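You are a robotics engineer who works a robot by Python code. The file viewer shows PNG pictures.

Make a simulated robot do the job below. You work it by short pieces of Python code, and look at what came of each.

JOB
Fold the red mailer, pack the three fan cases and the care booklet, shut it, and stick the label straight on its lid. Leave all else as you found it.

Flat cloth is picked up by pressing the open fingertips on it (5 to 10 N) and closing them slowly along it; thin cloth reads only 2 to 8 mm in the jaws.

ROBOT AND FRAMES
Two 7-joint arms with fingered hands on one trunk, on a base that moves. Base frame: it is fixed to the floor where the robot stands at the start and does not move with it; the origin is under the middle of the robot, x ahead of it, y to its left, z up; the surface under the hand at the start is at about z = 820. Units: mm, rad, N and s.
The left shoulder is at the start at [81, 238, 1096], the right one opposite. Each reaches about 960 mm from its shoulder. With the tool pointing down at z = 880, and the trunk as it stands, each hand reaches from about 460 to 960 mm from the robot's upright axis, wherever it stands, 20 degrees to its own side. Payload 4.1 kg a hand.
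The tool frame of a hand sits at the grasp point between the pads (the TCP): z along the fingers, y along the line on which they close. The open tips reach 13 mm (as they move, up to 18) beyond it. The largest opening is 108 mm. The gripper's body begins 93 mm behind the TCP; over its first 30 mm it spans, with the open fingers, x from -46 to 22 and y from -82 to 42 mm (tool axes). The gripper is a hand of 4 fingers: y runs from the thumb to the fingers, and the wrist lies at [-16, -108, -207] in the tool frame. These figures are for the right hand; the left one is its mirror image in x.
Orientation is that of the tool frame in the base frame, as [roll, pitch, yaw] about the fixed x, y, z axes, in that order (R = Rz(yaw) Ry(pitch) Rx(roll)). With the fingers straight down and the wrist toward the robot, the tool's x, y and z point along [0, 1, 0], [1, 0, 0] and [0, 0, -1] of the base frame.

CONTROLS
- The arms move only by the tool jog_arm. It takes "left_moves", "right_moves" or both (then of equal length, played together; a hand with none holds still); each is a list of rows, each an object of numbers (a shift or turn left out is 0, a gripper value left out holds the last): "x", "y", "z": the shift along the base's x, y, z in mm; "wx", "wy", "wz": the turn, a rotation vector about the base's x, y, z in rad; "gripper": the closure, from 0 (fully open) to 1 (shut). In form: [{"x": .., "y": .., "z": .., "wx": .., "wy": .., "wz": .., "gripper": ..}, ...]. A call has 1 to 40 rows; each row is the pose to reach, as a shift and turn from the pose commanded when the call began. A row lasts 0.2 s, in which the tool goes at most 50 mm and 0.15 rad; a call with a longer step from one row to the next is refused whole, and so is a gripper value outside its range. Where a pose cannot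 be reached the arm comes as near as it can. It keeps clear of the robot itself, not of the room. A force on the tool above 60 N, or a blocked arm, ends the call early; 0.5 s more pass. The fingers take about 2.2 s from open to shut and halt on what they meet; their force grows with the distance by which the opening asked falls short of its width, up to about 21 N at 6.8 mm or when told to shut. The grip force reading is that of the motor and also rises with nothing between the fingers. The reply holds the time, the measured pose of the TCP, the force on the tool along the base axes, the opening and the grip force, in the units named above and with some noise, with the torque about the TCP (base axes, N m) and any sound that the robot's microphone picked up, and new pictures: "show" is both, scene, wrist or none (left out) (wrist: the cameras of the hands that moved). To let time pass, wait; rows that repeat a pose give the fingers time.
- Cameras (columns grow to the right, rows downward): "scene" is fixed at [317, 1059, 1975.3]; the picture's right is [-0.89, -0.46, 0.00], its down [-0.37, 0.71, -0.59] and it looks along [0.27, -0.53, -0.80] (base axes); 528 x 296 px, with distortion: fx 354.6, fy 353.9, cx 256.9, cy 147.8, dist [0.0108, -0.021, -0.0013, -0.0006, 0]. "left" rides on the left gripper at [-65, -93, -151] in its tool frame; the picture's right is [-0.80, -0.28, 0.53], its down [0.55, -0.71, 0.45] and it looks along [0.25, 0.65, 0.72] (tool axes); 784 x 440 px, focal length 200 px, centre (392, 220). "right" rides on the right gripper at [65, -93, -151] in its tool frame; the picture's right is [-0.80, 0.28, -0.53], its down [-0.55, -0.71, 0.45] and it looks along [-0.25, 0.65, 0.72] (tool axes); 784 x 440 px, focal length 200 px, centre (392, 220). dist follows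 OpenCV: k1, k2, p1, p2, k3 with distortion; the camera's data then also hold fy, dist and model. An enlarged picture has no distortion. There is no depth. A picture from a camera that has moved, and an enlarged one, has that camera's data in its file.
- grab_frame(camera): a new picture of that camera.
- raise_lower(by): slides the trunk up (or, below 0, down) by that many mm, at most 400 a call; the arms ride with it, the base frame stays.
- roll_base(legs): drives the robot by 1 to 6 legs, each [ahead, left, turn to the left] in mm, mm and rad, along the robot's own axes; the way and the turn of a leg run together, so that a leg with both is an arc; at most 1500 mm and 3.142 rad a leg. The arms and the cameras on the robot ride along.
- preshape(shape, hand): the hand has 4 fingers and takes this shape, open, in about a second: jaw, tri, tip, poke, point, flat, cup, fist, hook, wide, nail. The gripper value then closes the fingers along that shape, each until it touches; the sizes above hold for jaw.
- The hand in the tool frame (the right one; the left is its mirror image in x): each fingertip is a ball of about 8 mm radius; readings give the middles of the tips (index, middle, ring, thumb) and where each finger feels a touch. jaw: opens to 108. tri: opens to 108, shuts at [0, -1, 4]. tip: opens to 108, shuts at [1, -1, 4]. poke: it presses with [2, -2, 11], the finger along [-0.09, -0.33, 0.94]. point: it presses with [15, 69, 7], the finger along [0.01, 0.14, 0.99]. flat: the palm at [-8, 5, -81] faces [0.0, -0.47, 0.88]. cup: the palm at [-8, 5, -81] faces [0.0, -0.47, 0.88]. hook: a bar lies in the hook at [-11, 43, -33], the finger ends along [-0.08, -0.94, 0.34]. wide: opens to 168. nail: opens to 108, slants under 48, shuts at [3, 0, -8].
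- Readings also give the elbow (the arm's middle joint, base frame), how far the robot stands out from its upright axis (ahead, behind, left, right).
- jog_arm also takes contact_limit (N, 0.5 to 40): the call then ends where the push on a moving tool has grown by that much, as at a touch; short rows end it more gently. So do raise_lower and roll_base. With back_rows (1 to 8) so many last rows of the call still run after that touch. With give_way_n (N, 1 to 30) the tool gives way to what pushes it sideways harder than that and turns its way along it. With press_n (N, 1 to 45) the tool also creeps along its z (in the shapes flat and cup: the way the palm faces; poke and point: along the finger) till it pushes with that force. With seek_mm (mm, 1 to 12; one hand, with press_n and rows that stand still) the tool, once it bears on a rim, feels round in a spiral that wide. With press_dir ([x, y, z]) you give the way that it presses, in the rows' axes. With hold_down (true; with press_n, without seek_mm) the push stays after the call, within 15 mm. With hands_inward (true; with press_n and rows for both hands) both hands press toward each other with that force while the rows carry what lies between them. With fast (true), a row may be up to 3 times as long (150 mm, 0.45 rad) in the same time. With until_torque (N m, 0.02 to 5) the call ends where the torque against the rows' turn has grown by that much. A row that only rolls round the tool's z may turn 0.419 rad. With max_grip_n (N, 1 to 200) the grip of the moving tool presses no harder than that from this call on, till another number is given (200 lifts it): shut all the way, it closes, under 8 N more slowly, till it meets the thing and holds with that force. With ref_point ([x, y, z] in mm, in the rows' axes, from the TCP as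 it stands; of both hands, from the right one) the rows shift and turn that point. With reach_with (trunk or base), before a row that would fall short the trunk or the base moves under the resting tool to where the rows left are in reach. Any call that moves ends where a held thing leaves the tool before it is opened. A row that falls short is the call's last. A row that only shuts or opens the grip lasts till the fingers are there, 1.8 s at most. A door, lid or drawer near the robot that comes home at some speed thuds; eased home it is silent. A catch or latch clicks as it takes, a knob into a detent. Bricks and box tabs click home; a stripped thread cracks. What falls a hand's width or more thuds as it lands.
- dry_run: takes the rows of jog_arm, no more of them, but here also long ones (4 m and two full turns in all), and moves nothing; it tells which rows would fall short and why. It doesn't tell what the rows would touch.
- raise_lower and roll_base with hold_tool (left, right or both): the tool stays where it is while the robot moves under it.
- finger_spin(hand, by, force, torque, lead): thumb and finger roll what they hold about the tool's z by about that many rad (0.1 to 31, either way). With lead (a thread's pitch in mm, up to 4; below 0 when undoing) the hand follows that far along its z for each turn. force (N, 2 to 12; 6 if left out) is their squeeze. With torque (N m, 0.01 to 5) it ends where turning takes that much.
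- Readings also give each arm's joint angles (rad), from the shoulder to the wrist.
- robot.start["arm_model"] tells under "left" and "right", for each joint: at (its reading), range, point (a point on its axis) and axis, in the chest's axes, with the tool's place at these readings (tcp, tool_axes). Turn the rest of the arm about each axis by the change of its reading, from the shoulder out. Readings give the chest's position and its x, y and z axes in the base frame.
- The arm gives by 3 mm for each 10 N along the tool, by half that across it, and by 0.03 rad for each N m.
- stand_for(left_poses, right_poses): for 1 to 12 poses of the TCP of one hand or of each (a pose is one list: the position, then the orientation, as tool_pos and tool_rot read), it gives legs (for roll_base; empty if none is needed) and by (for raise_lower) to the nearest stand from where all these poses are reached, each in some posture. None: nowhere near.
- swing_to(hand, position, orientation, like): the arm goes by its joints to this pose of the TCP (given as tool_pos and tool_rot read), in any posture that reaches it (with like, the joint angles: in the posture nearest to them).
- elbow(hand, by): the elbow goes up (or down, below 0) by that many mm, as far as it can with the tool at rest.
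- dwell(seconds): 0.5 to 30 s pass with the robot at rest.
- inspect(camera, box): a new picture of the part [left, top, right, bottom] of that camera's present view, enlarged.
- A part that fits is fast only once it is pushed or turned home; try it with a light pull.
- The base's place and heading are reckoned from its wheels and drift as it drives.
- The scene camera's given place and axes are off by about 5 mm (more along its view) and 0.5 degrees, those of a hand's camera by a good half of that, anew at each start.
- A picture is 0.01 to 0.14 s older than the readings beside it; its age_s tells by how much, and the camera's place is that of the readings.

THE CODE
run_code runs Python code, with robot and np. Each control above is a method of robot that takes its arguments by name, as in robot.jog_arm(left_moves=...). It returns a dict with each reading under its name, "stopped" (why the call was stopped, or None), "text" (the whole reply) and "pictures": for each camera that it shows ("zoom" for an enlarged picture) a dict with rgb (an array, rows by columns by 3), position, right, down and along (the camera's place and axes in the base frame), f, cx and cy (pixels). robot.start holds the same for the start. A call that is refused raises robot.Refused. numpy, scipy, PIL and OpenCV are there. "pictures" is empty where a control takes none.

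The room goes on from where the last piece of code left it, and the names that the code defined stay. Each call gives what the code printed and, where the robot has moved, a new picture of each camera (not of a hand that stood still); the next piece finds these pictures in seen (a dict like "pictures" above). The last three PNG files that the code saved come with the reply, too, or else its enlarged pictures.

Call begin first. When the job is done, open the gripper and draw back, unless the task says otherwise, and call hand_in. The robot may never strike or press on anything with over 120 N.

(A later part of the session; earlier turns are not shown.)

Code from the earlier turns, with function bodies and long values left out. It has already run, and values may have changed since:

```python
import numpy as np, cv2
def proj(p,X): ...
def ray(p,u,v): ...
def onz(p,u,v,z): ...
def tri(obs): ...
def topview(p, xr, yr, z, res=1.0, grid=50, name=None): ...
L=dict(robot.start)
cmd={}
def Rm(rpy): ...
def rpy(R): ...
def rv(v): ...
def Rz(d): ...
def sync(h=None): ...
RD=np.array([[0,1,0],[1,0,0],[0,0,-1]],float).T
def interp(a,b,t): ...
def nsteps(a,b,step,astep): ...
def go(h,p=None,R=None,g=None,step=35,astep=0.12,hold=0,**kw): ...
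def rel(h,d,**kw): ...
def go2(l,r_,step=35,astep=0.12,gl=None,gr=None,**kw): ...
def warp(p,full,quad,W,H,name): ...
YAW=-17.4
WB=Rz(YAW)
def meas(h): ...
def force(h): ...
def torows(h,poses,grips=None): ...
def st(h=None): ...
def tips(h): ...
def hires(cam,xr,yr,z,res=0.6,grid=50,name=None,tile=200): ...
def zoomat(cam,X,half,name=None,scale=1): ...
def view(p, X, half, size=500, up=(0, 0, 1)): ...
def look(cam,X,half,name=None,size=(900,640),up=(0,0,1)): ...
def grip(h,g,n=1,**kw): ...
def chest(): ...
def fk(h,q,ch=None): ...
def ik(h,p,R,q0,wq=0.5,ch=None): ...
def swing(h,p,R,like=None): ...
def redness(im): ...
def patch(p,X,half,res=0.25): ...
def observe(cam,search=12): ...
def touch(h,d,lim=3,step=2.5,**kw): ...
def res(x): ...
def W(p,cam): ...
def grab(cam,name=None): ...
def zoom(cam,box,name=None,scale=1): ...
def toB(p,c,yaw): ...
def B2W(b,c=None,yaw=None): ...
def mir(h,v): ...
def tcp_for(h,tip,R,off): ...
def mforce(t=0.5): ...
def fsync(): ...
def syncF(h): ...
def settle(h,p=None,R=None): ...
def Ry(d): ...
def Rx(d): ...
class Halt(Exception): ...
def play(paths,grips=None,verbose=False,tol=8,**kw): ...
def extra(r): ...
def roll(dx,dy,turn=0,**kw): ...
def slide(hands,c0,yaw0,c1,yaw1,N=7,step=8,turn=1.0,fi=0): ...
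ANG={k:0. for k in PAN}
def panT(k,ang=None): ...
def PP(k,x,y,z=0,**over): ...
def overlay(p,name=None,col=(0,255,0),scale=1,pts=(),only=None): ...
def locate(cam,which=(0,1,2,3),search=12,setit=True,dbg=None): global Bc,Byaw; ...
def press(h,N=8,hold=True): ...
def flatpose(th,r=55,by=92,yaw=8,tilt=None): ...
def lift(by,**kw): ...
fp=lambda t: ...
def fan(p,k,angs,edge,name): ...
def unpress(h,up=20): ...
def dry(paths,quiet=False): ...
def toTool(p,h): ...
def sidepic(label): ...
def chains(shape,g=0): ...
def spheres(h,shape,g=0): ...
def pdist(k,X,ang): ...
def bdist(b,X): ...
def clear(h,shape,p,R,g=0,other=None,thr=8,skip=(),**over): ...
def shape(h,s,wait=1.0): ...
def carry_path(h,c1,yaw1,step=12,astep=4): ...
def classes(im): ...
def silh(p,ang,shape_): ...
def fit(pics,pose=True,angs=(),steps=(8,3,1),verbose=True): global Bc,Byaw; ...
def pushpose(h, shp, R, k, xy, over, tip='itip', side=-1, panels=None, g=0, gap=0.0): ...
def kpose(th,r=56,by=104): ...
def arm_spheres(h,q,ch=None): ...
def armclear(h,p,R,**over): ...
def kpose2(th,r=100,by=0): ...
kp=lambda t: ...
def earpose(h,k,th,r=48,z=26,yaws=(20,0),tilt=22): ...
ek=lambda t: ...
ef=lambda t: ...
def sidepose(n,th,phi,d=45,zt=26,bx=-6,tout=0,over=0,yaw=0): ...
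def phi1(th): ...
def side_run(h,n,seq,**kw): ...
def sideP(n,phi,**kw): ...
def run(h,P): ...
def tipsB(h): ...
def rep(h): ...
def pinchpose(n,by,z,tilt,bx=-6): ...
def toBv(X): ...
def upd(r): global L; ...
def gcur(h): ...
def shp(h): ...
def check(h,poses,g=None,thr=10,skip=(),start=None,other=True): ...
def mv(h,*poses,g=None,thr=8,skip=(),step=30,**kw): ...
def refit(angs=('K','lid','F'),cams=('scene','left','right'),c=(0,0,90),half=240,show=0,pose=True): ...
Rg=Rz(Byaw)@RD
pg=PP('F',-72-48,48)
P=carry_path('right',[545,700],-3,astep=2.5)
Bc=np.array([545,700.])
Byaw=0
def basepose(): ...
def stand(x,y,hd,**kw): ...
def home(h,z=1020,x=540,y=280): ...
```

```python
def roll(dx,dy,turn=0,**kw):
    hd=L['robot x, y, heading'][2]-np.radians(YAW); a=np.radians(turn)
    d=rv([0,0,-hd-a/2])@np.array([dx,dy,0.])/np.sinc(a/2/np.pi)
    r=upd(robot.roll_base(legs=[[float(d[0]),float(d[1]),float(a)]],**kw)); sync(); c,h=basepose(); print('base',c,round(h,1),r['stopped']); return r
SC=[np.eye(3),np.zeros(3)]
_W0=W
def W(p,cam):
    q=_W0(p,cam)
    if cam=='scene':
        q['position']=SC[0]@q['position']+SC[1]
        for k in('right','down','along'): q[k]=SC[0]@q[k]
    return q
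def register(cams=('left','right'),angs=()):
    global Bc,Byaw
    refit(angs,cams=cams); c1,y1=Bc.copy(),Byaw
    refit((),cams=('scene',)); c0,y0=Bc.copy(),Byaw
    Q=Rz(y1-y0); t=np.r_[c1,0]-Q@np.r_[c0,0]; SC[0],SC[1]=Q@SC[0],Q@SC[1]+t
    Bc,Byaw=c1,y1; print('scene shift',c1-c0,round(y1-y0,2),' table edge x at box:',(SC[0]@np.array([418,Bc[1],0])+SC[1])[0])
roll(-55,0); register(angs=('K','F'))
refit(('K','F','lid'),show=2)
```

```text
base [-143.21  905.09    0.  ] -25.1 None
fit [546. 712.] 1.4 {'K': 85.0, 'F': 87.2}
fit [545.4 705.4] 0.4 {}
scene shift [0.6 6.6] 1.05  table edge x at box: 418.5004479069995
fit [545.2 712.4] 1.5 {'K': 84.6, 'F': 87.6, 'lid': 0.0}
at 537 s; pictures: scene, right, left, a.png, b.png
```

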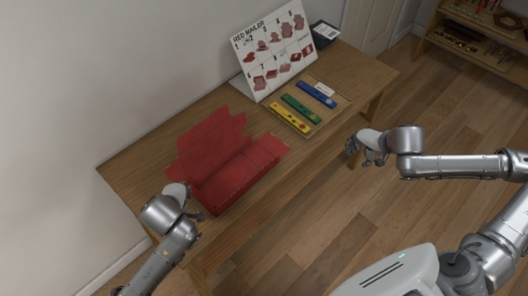

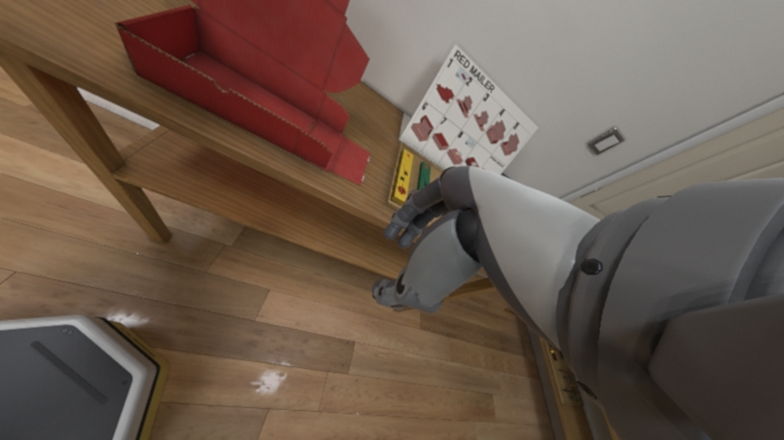

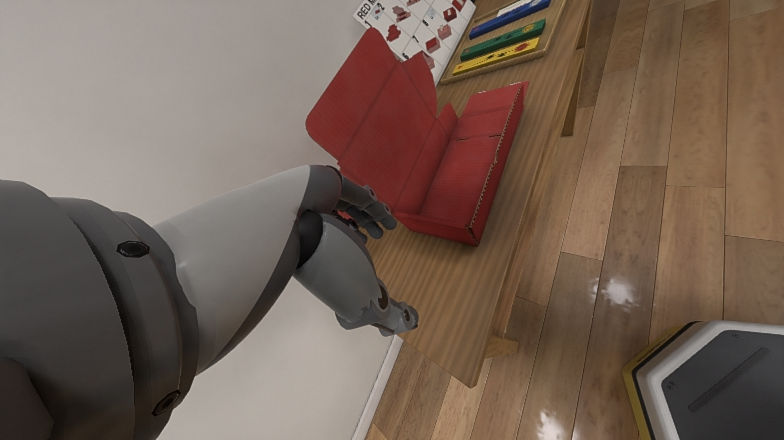

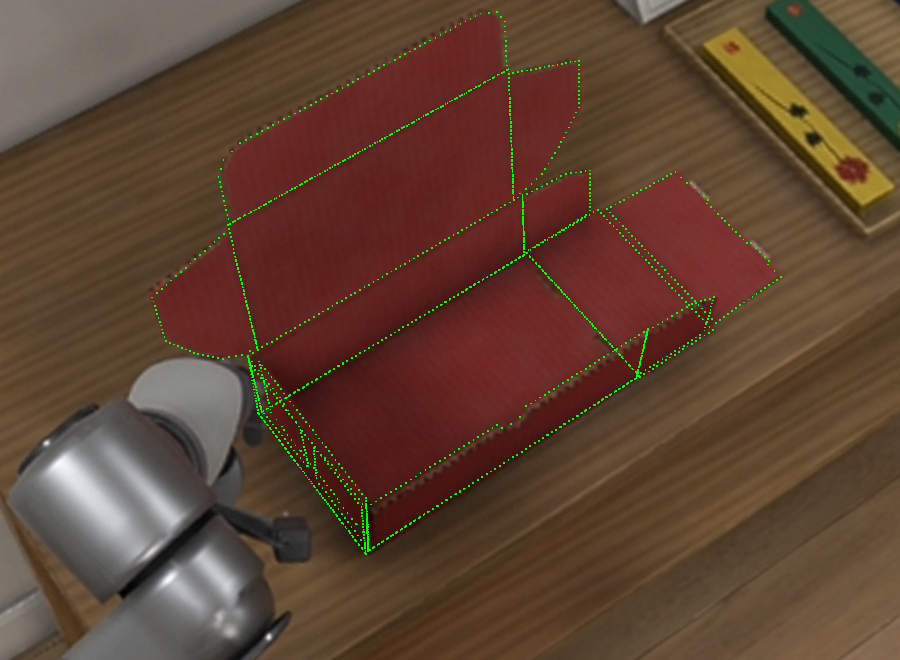

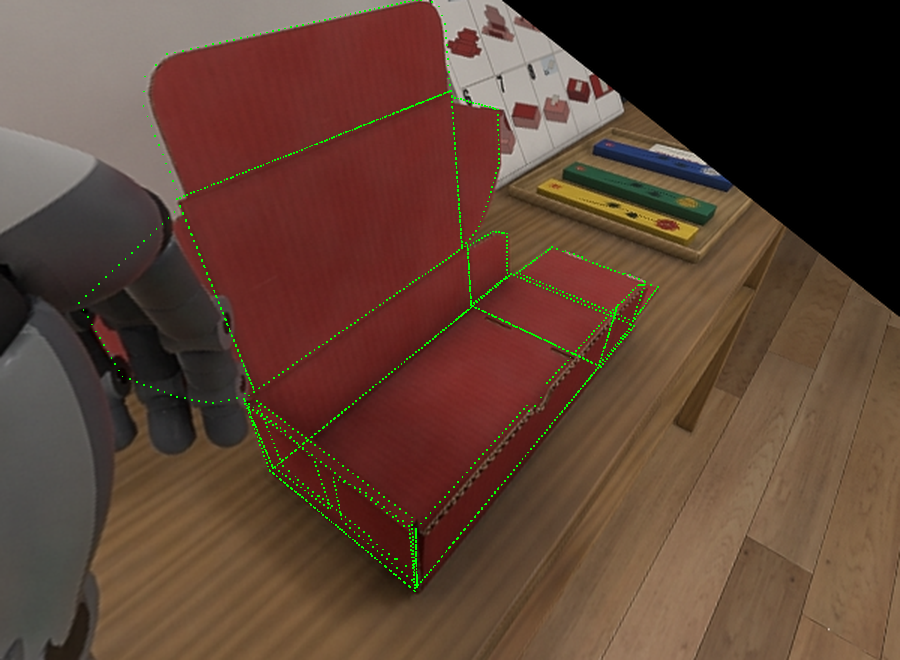

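```python
ANG['F']=85
Rg=Rz(Byaw)@RD; pg=PP('F',-72-48,-48)
mv('left',(pg+[-20,80,110],Rg),(pg+[0,0,65],Rg),g=0.6); settle('left'); go('left',pg,Rg,step=15,contact_limit=4)
grip('left',1,3,max_grip_n=12); st('left'); print(extra(L))
P=carry_path('left',[496,722],-94,astep=2.5); assert dry({'left':P})
run('left',[(p,R,1) for p,R in P]); Bc=np.array([498,720.]); Byaw=-91
refit(('K',),cams=('scene','right'),show=2)
```

```text
left t 547.7 pos [469.7 660.3 869.6] y [1.   0.03 0.  ] z [ 0.   -0.01 -1.  ] F [-0.2  0.9  0.1] gap 0.0 gf 12.1 stop None
left_mean force: [-0.06, 0.02, -0.03] | left_touch: [[-8.7, -1.5, 5.2], [10.5, -2.2, 4.9], [28.4, -2.5, 1.2], [-0.9, -4.9, 2.9]] | right_mean force: [-0.14, 0.01, -0.01]
dry: every row is in reach
fit [505.6 729.4] -89.5 {'K': 84.6}
at 557 s; pictures: scene, left, a.png, b.png
```

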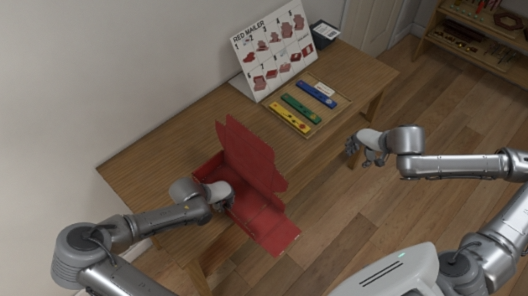

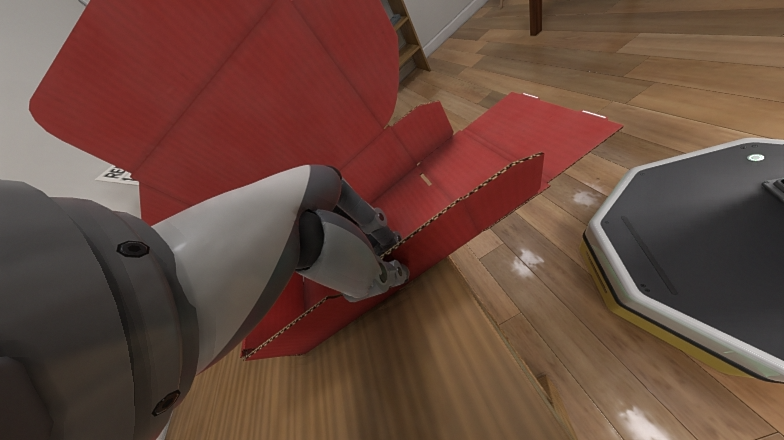

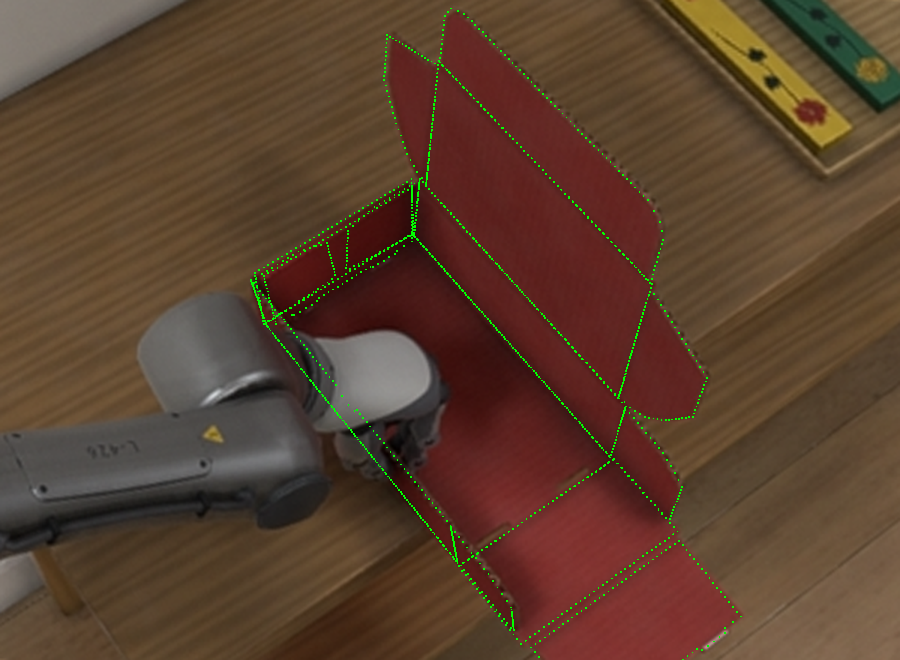

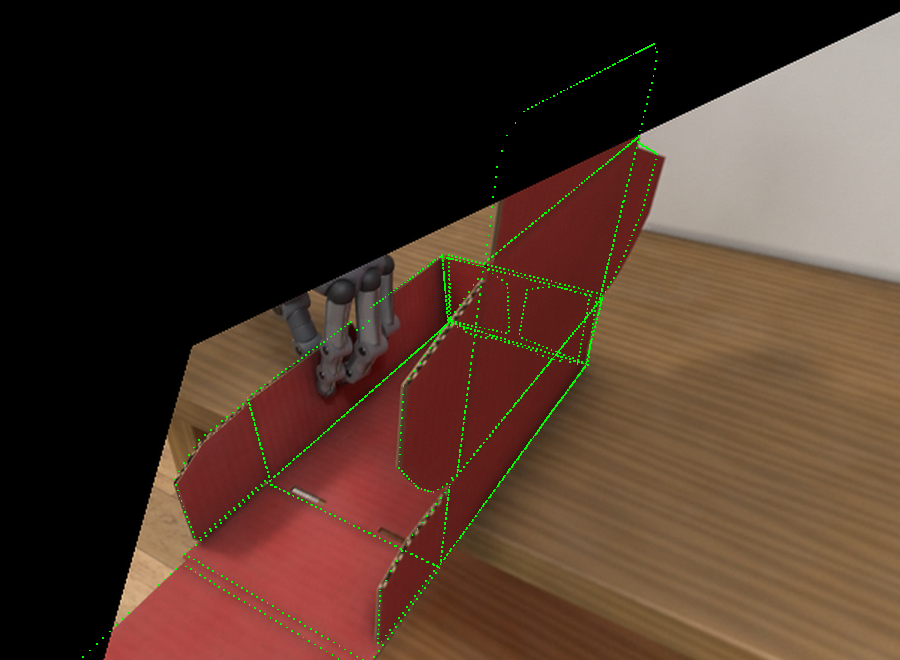

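```python
ANG['dL']=-12
grip('left',0.6,2,max_grip_n=200); sync('left'); rel('left',[0,0,70],step=20)
shape('right','point')
Rh=Rz(Byaw+15)@Ry(-1)@RD; ph=B2W([-2,45,12]); gh=0.38
mv('left',(ph+[0,0,110],Rh),g=gh); settle('left')
locate('left',which=(2,3)); refit(('K','F','lid'),pose=True,cams=('left','right'))
ph=B2W([-1,45,12]); print(clear('left','jaw',ph,Rh,gh,thr=20))
go('left',ph+[0,0,10],Rh,step=20); press('left',17)
ek=lambda t: earpose('right','eKR',t,yaws=(20,-30))
ef=lambda t: earpose('right','eFR',t,yaws=(-22,10),z=23)
for k,fn in(('eKR',ek),('eFR',ef)):
    for th in(-20,0,60,130): print(k,th,clear('right','point',*fn(th),other=('jaw',ph,Rh,gh),thr=10,**{k:th}))
p,R=ek(-20); mv('right',(p+[-40,-60,40],R)); settle('right'); mv('right',(p,R),step=15)
locate('right',which=(2,3),setit=False); locate('left',which=(2,3),setit=False)
```

```text
slot 2 0.97 [-2.25 -1.5 ]
 slot 3 0.97 [-2.25 -2.25]
left -> [503.69 732.84] -88.89
fit [505.09 731.84] -88.9 {'K': 85.6, 'F': 87.0, 'lid': -3.4}
{'base': ('t2', -0.2), 'F': ('t1', 12.6), 'K': ('m0', 15.9), 'table': ('t2', 1.4)}
left t 570.3 pos [552.9 733.8 834.7] y [ 0.27 -0.96  0.01] z [ 0.01 -0.01 -1.  ] F [ 1.8  1.6 16.6] gap 67.3 gf 0.0 stop None
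eKR -20 {'eKR': ('i1', 0.0)}
eKR 0 {'eKR': ('itip', 0.0)}
eKR 60 {'eKR': ('itip', -0.0)}
eKR 130 {'eKR': ('itip', -0.0)}
eFR -20 {'eFR': ('i1', 0.1)}
eFR 0 {'eFR': ('itip', 0.0)}
eFR 60 {'eFR': ('itip', -0.0)}
eFR 130 {'eFR': ('itip', 0.0)}
 slot 2 0.83 [-2.75  1.5 ]
 slot 3 0.98 [-1.    1.25]
right -> [506.42 734.15] -88.7
 slot 2 0.95 [-0.25 -1.75]
 slot 3 0.93 [-0.25 -1.5 ]
left -> [503.46 731.65] -89.08
at 576 s; pictures: scene, right, left, 1259_zoom.png, 1262_zoom.png, 1265_zoom.png
```

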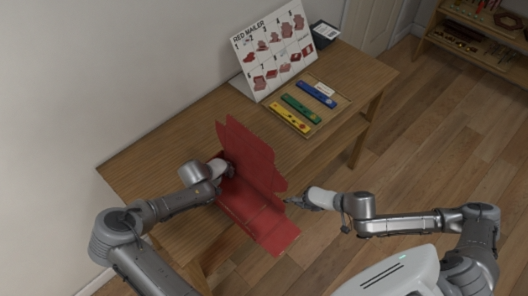

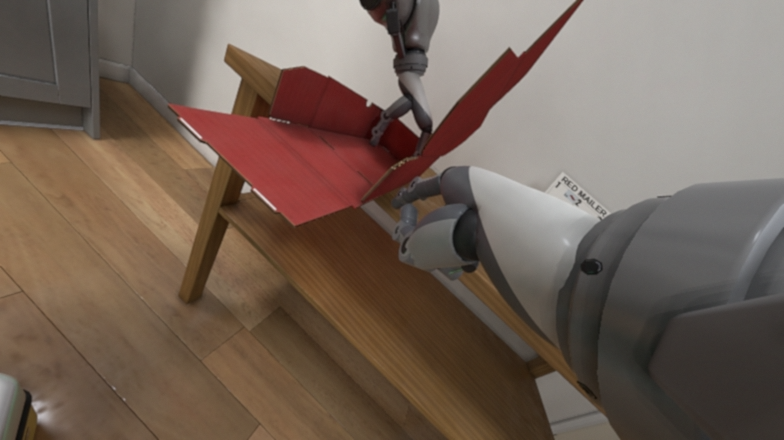

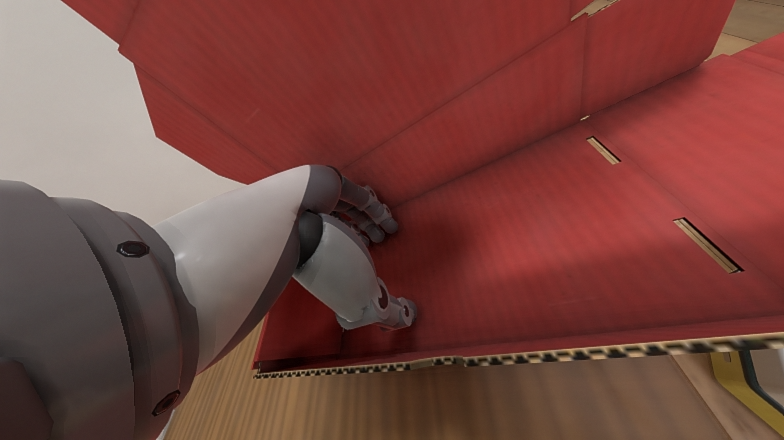

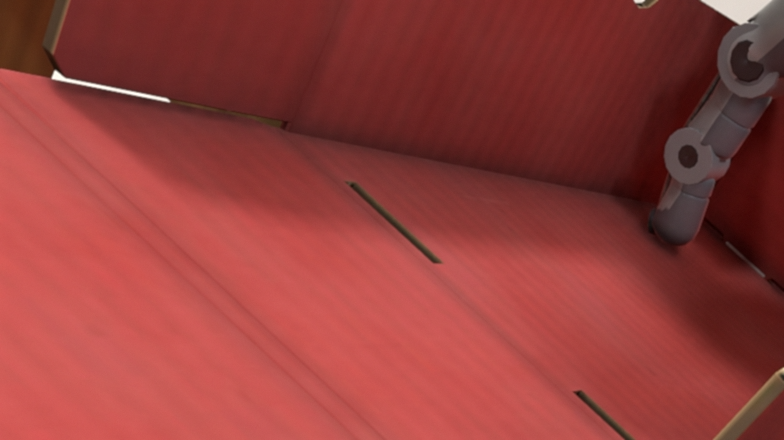

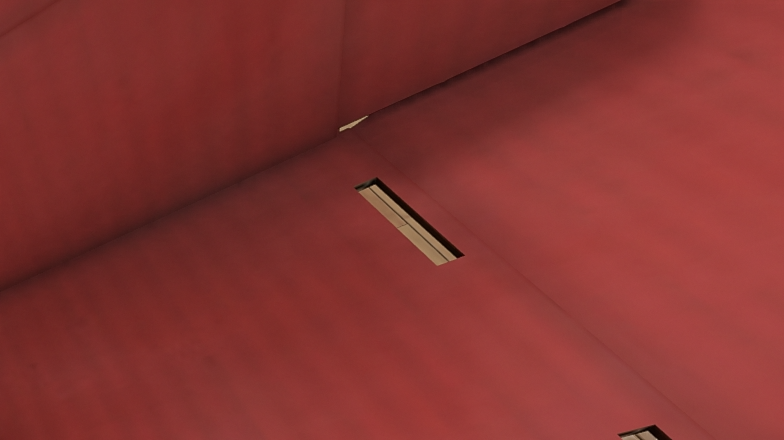

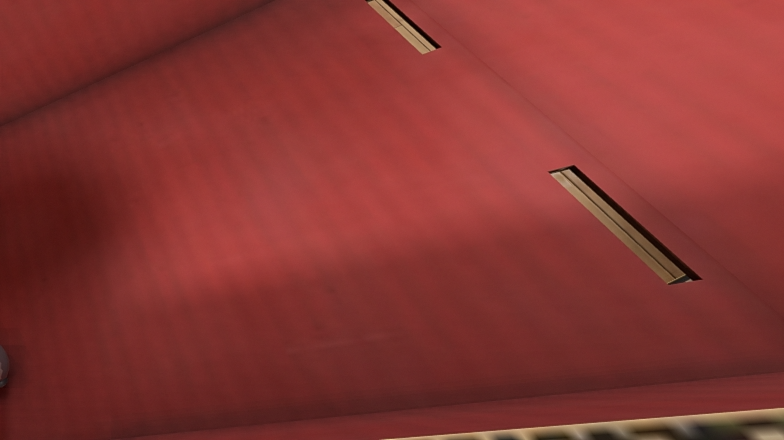

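```python
Bc=np.array([505,732.5]); Byaw=-88.9; ANG['K']=85; ANG['lid']=-2
play({'right':[ek(t) for t in np.linspace(-20,130,26)[1:]]+[ek(130)]*2}); print(mforce(),L.get('right_touch'))
fan(look('left',B2W([20,-115,30]),70),'eKR',range(80,151,10),[(127,-193.5),(78.5,-193.5)],'a.png')
play({'right':[ek(t) for t in np.linspace(130,80,9)[1:]]}); rel('right',[-25,0,10],step=10); upd(robot.dwell(seconds=1))
ANG['eKR']=90
fan(look('left',B2W([20,-115,30]),70),'eKR',range(70,111,5),[(127,-193.5),(78.5,-193.5)],'b.png')
```

```text
{'left': array([ 0.03,  0.51, 16.64]), 'right': array([-0.15,  0.68,  0.4 ])} [[10.8, 73.6, 6.3], None, None, None]
at 588 s; pictures: scene, right, a.png, b.png
```

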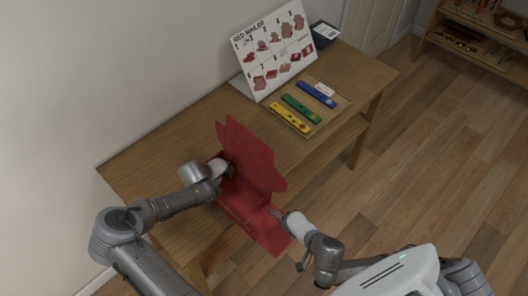

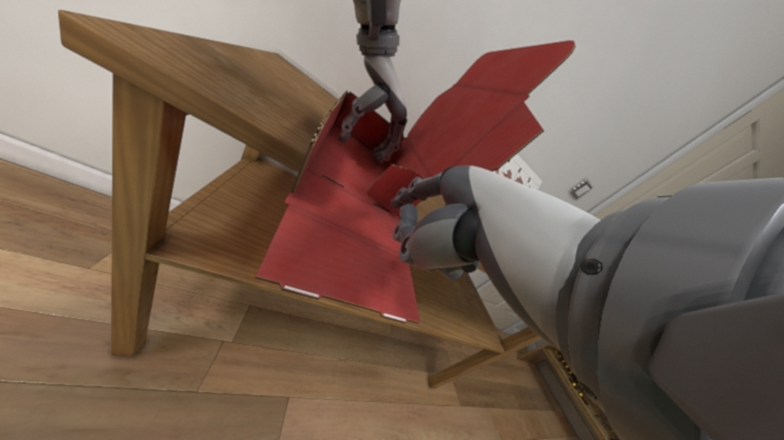

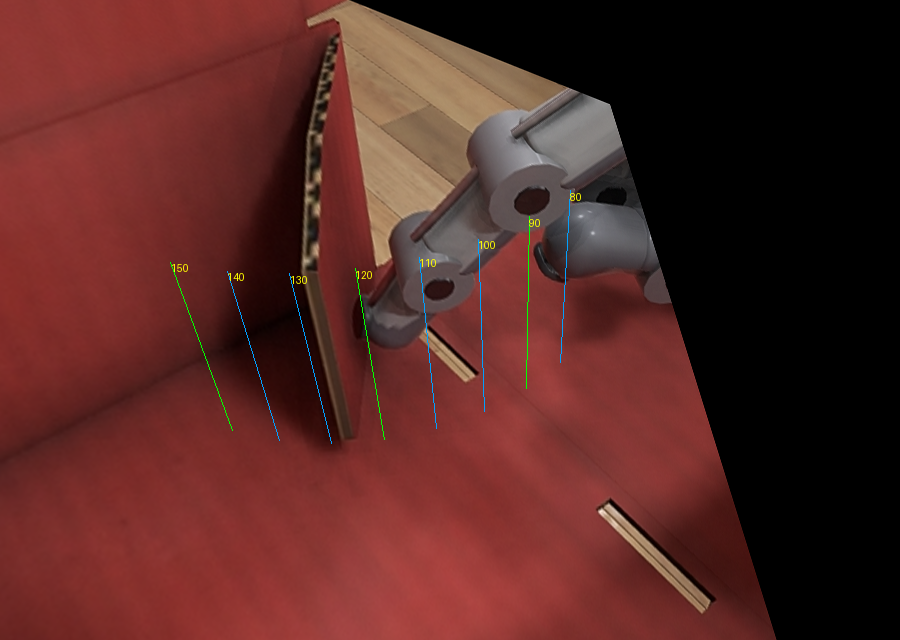

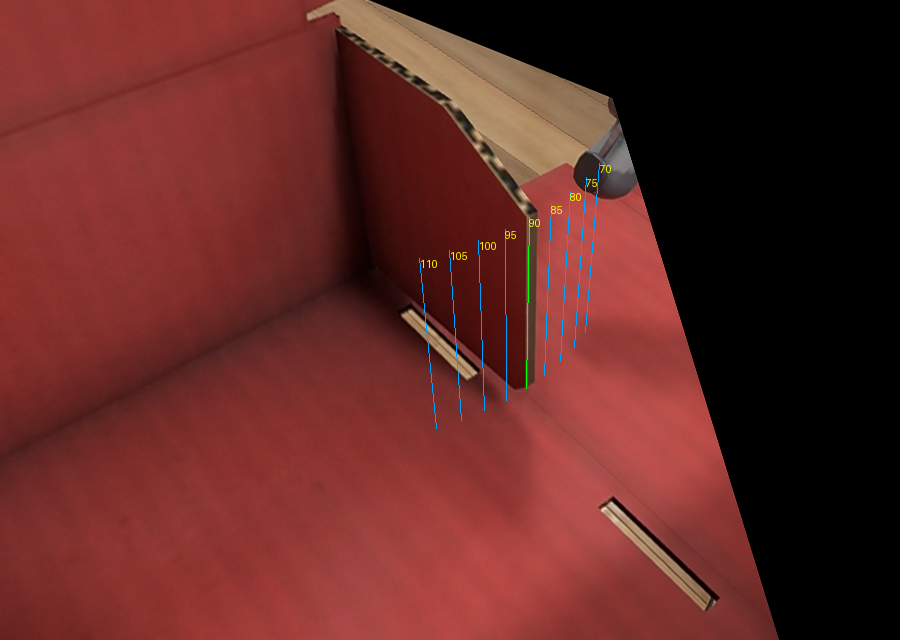

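```python
p,R=ef(-22)
mv('right',(cmd['right'][0]+[-55,0,15],cmd['right'][1]),(p+[-40,0,15],R),thr=5,step=25); settle('right'); mv('right',(p,R),step=15,thr=5)
assert dry({'right':[ef(t) for t in range(-20,136,15)]})
play({'right':[ef(t) for t in np.linspace(-22,132,26)[1:]]+[ef(132)]*2}); print(mforce(),L.get('right_touch'))
play({'right':[ef(t) for t in np.linspace(132,80,9)[1:]]}); rel('right',[-25,0,10],step=10); upd(robot.dwell(seconds=1))
ANG['eFR']=90
fan(look('left',B2W([-30,-115,30]),70),'eFR',range(70,111,5),[(-128,-193.5),(-79,-193.5)],'b.png')
```

```text
dry: every row is in reach
{'left': array([ 1.18,  0.18, 16.72]), 'right': array([-1.36, -0.18, -0.13])} [[19.5, 73.2, 5.5], None, None, None]
at 605 s; pictures: scene, right, b.png
```

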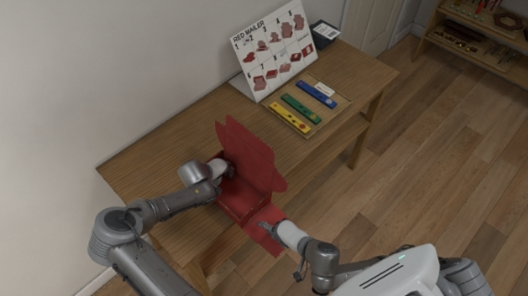

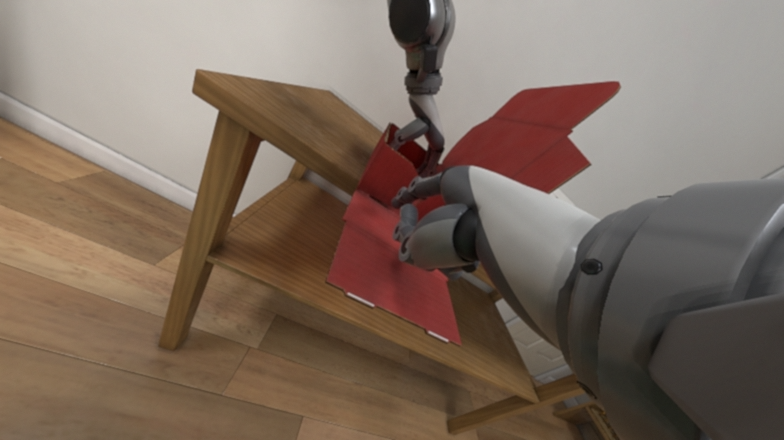

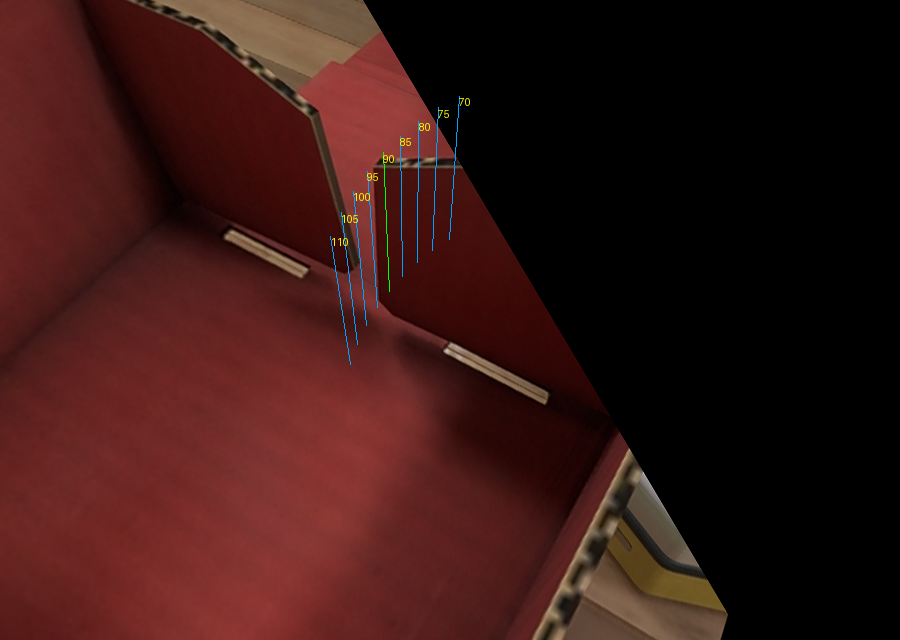

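```python
ANG['eFR']=93
seq=[(t,phi1(t)) for t in(-12,0,20,40,60,80)]+[(90,f) for f in(12,30,50,70,90,110,130,150,170,180)]
for th,f in seq[::2]:
    p,R,g,o=sidepose('R',th,f); print(th,f,clear('right','jaw',p,R,g,other=('jaw',*meas('left'),gh),thr=12,skip=('SR','eFR','eKR'),**o))
p0,R0,g0,_=sidepose('R',-14,0); yc=Bc[1]
way=[(np.array([170,yc-115,900.]),Ry(-50)@RD),(np.array([200,yc-170,745.]),R0),(p0+[0,0,-14],R0)]
assert dry({'right':way+[sidepose('R',*s)[:2] for s in seq]})
sync('right'); mv('right',(cmd['right'][0]+[-20,-20,45],cmd['right'][1]),way[0]); shape('right','jaw')
mv('right',way[1],g=g0); mv('right',way[2],thr=3); settle('right')
side_run('right','R',[(t,phi1(t)) for t in np.linspace(-14,60,20)]); rep('right')
run('right',[sidepose('R',t,phi1(t),tout=1) for t in np.linspace(60,90,9)[1:]]); rep('right')
ANG.update(sidepose('R',90,12)[3])
v1=look('scene',B2W([0,-120,60]),130); v2=look('left',B2W([0,-120,60]),100); overlay(v1,'a.png'); overlay(v2,'b.png')
```

```text
-12 0.0 {'IR': ('m1', -10.1)}
20 4.0 {'IR': ('mtip', -0.6)}
60 9.6 {'IR': ('itip', -0.7)}
90 12 {'IR': ('itip', -0.8)}
90 50 {'IR': ('itip', -0.8)}
90 90 {'IR': ('itip', -0.9)}
90 130 {'IR': ('itip', -0.9)}
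90 170 {'spR': ('r1', 11.6), 'IR': ('mtip', -0.3)}
dry: every row is in reach
[-1.14  0.04 -0.27] [[12.9, 55.4, 12.3], None, None, None] 86.8 0.2
[[-16.4, -191.5, 110.0], [3.7, -190.7, 108.9], [-1.0, -182.7, 8.7]]
[-1.87  0.19  0.53] [None, [-8.0, 50.7, 13.3], None, [-5.7, -51.3, 10.3]] 85.9 0.1
[[-14.4, -126.3, 125.8], [5.7, -125.9, 124.5], [0.7, -139.1, 24.5]]
at 621 s; pictures: scene, right, a.png, b.png
```

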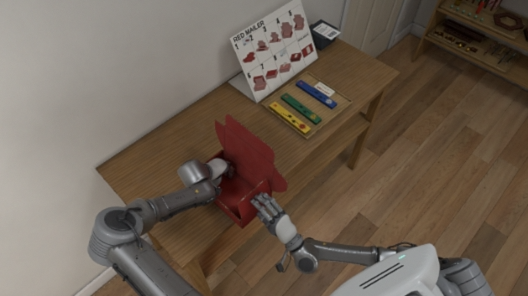

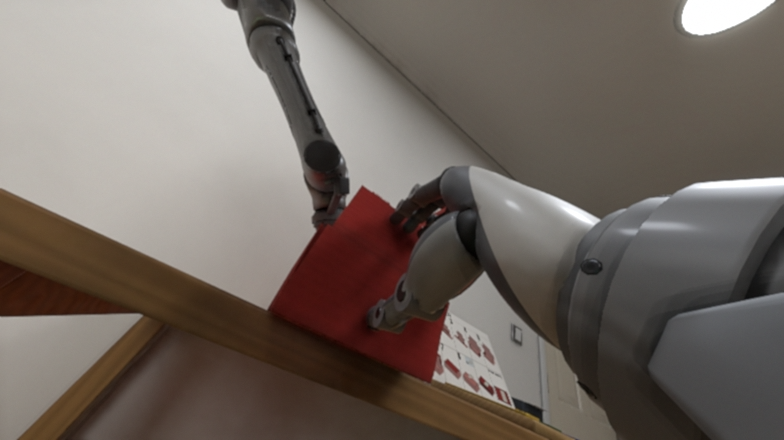

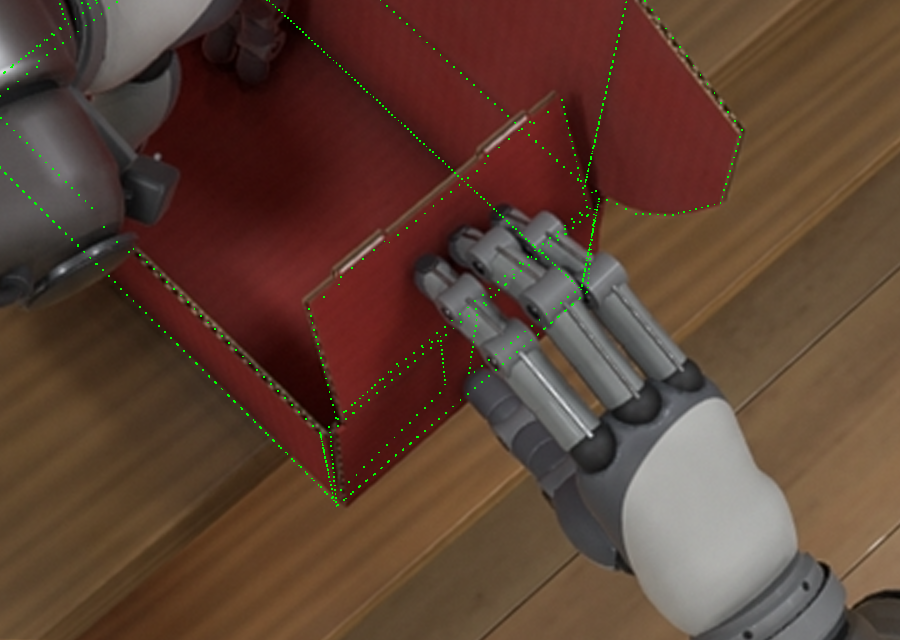

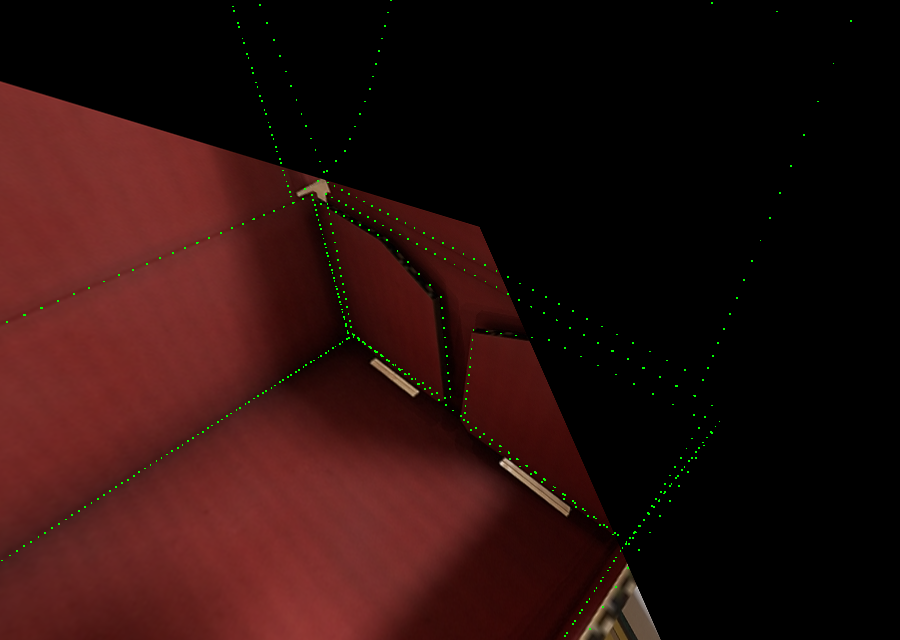

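```python
def sideQ(n,phi):
    return sidepose(n,90,phi,zt=float(np.interp(phi,[50,110,140,172],[26,36,34,20])),tout=0.8,d=float(np.interp(phi,[130,172],[45,58])))
run('right',[sideQ('R',f) for f in np.linspace(12,70,13)[1:]]); rep('right')
run('right',[sideQ('R',f) for f in np.linspace(70,120,11)[1:]]); rep('right')
ANG.update(sideQ('R',120)[3]); overlay(look('scene',B2W([0,-120,60]),110),'a.png')
run('right',[sideQ('R',f) for f in np.linspace(120,165,10)[1:]]); rep('right')
ANG.update(sideQ('R',165)[3]); overlay(look('left',B2W([0,-120,30]),70),'b.png')
```

```text
[-3.71 -1.33  2.14] [[9.3, 43.0, 9.6], None, None, [-4.9, -39.9, 9.2]] 78.0 5.4
[[-15.7, -83.1, 102.4], [3.1, -84.1, 103.5], [-0.6, -138.2, 29.6]]
[-1.19 -1.47  1.4 ] [[8.6, 27.1, 8.2], [-8.9, 28.0, 8.8], [-26.8, 25.1, 4.5], [-2.7, -26.5, 5.8]] 48.9 4.6
[[-15.4, -78.4, 61.8], [1.9, -77.6, 61.7], [-3.4, -137.3, 36.0]]
[-3.62 -1.22  5.76] [[8.5, 12.6, 5.0], [-9.5, 12.9, 4.7], [-26.4, 12.4, 0.5], [0.3, -11.7, 1.7]] 27.2 15.8
[[-16.8, -101.8, 26.4], [0.9, -100.9, 26.0], [-7.9, -138.2, 25.6]]
at 630 s; pictures: scene, right, a.png, b.png
```

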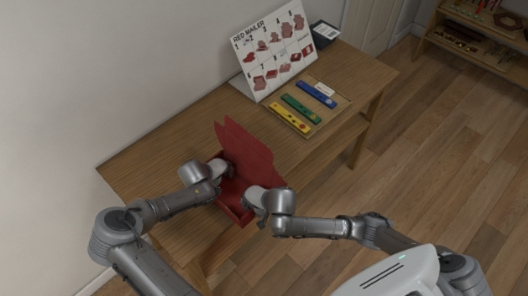

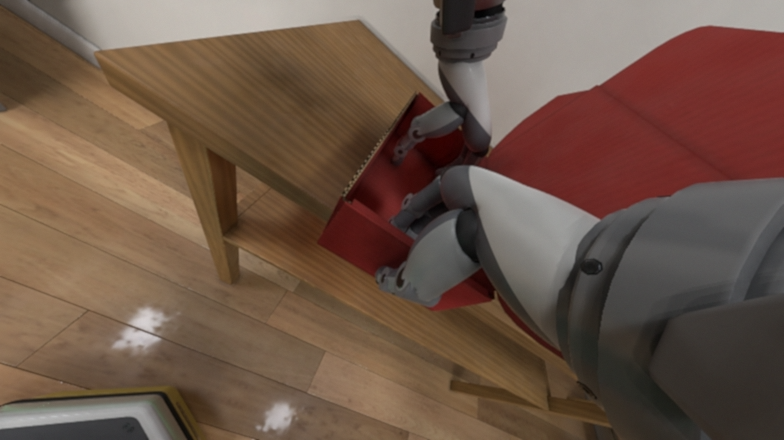

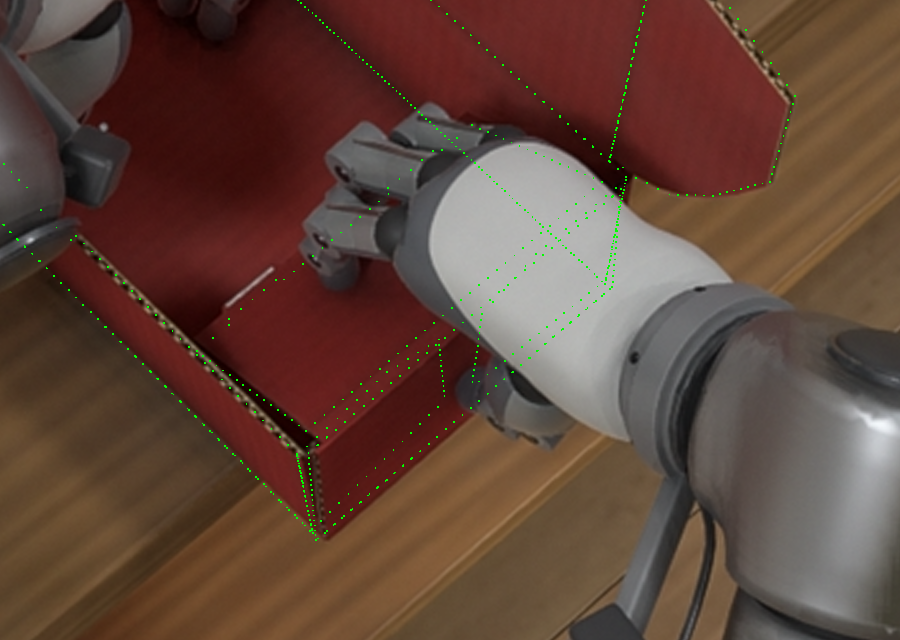

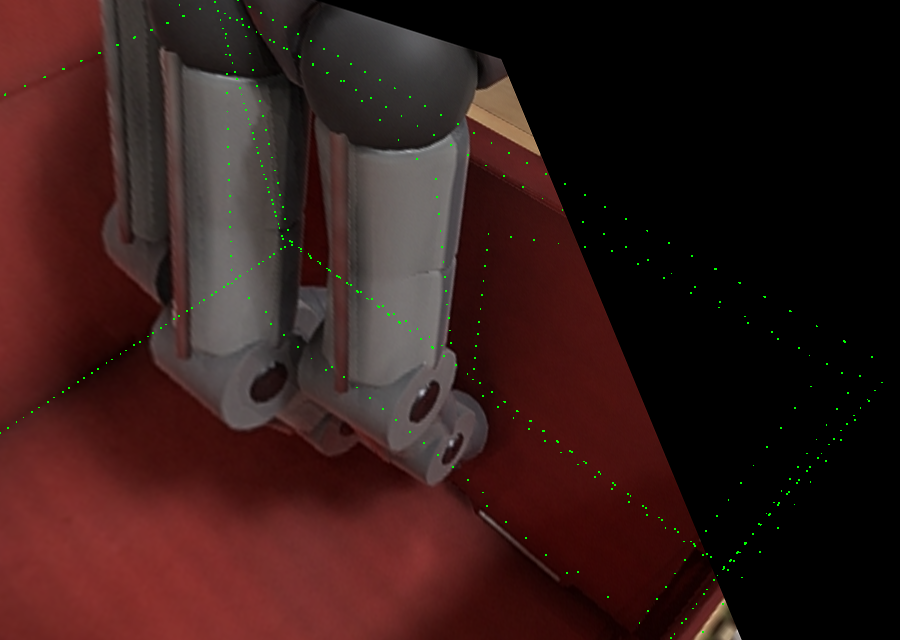

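```python
p,R=cmd['right']; run('right',[(p+[1,0,0],R,0.66)]*2)
a_=pinchpose('R',119,18,-8)
run('right',[(*interp(cmd['right'],a_,t),0.66) for t in(0.5,1,1)]); rep('right')
b_=pinchpose('R',126.5,19,2)
r=run('right',[(*interp(a_,b_,t),g) for t,g in((0.15,0.74),(0.3,0.8),(0.45,0.85),(0.6,0.9),(0.8,0.95),(1,1),(1,1),(1,1))]); rep('right')
for i in range(3):
    if L['right_finger_gap']<13: break
    p,R=cmd['right']; r=run('right',[(p+[-1.5,0,0.3],R,1.0)]*3); rep('right')
ANG.update(SR=90,spR=90,IR=89,eFR=90,eKR=90)
look('left',B2W([-38,-120,3]),25,'c.png'); overlay(look('left',B2W([0,-120,30]),70),'b.png')
```

```text
[0.87 0.01 1.12] [[9.8, 17.1, 6.8], None, None, None] 35.0 0.0
[[-16.0, -95.3, 9.6], [2.3, -94.8, 9.8], [-5.9, -140.0, 17.3]]
[-0.76  0.58  0.38] [[7.8, 8.9, 3.8], [-9.4, 9.5, 3.4], None, [1.3, -5.7, 0.7]] 17.6 20.9
[[-12.6, -113.4, 15.9], [4.3, -112.0, 15.9], [-5.5, -138.6, 17.1]]
[-5.13 -1.58  0.17] [[9.4, 4.1, 3.6], [-10.4, 4.8, 2.6], [-27.1, 6.1, -1.1], [1.2, -3.9, 1.7]] 12.2 20.9
[[-13.2, -117.3, 14.6], [6.6, -115.6, 15.2], [-4.9, -135.7, 17.1]]
at 637 s; pictures: scene, right, c.png, b.png
```

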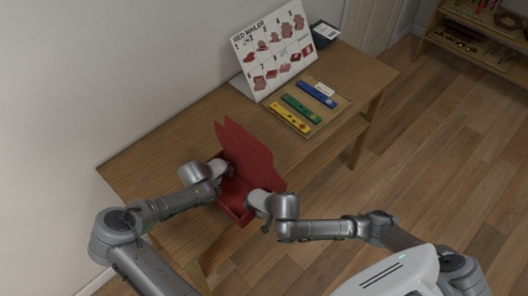

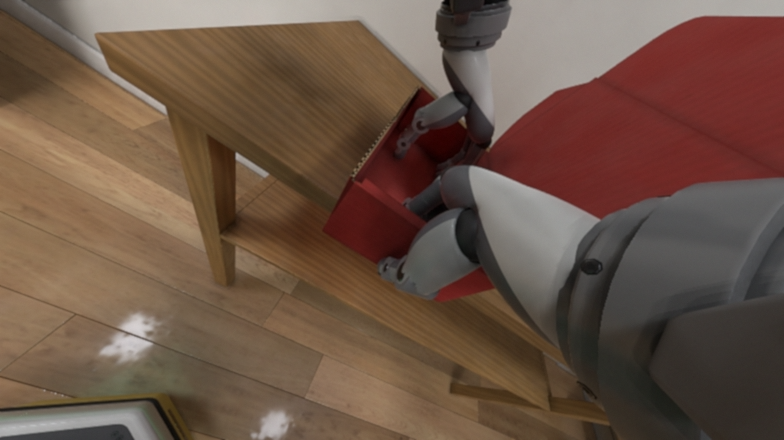

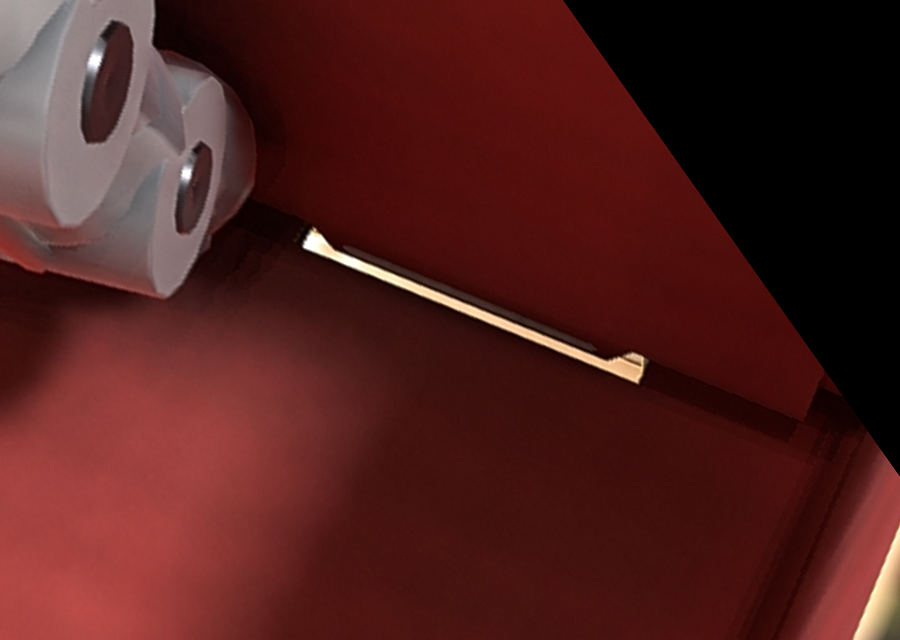

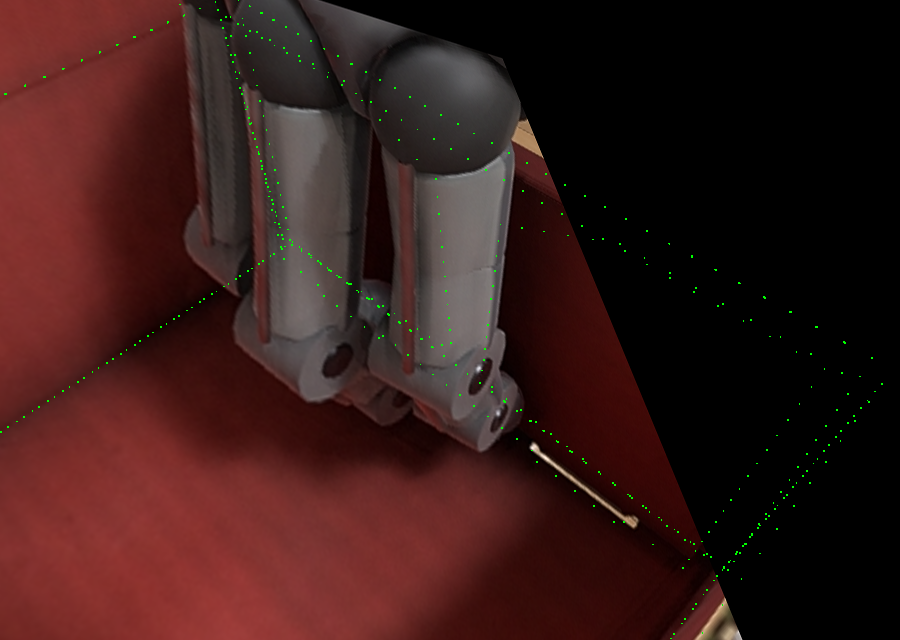

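```python
p,R=cmd['right']; run('right',[(p+[-1.5,0,0],R,1.0)]*2); p,R=cmd['right']
run('right',[(p,R,g) for g in(0.9,0.86,0.82,0.78,0.74,0.7,0.7,0.7)]); rep('right')
sync('right'); rel('right',[0,0,78],step=20); mv('right',(cmd['right'][0]+[-90,10,15],cmd['right'][1]))
upd(robot.dwell(seconds=2))
overlay(look('left',B2W([0,-120,30]),70),'a.png'); look('left',B2W([0,-120,3]),45,'b.png'); look('right',B2W([0,120,10]),60,'c.png')
```

```text
[note] heard: click, click
   >> left_mean force: [0.63, -0.39, 17.46] | left_still pressing with: 17 | left_touch: [[-13.4, 42.9, 13.1], [9.7, 39.7, 13.1], -, [1.2, -46.3, 12.0]] | right_mean force: [-0.06, -0.49, -0.23] | heard: click, click
[-0.13 -0.22  0.52] None 32.6 0.1
[[-15.1, -104.3, 15.7], [3.9, -104.6, 15.1], [-5.1, -152.4, 15.2]]
at 646 s; pictures: scene, right, a.png, b.png, c.png
```

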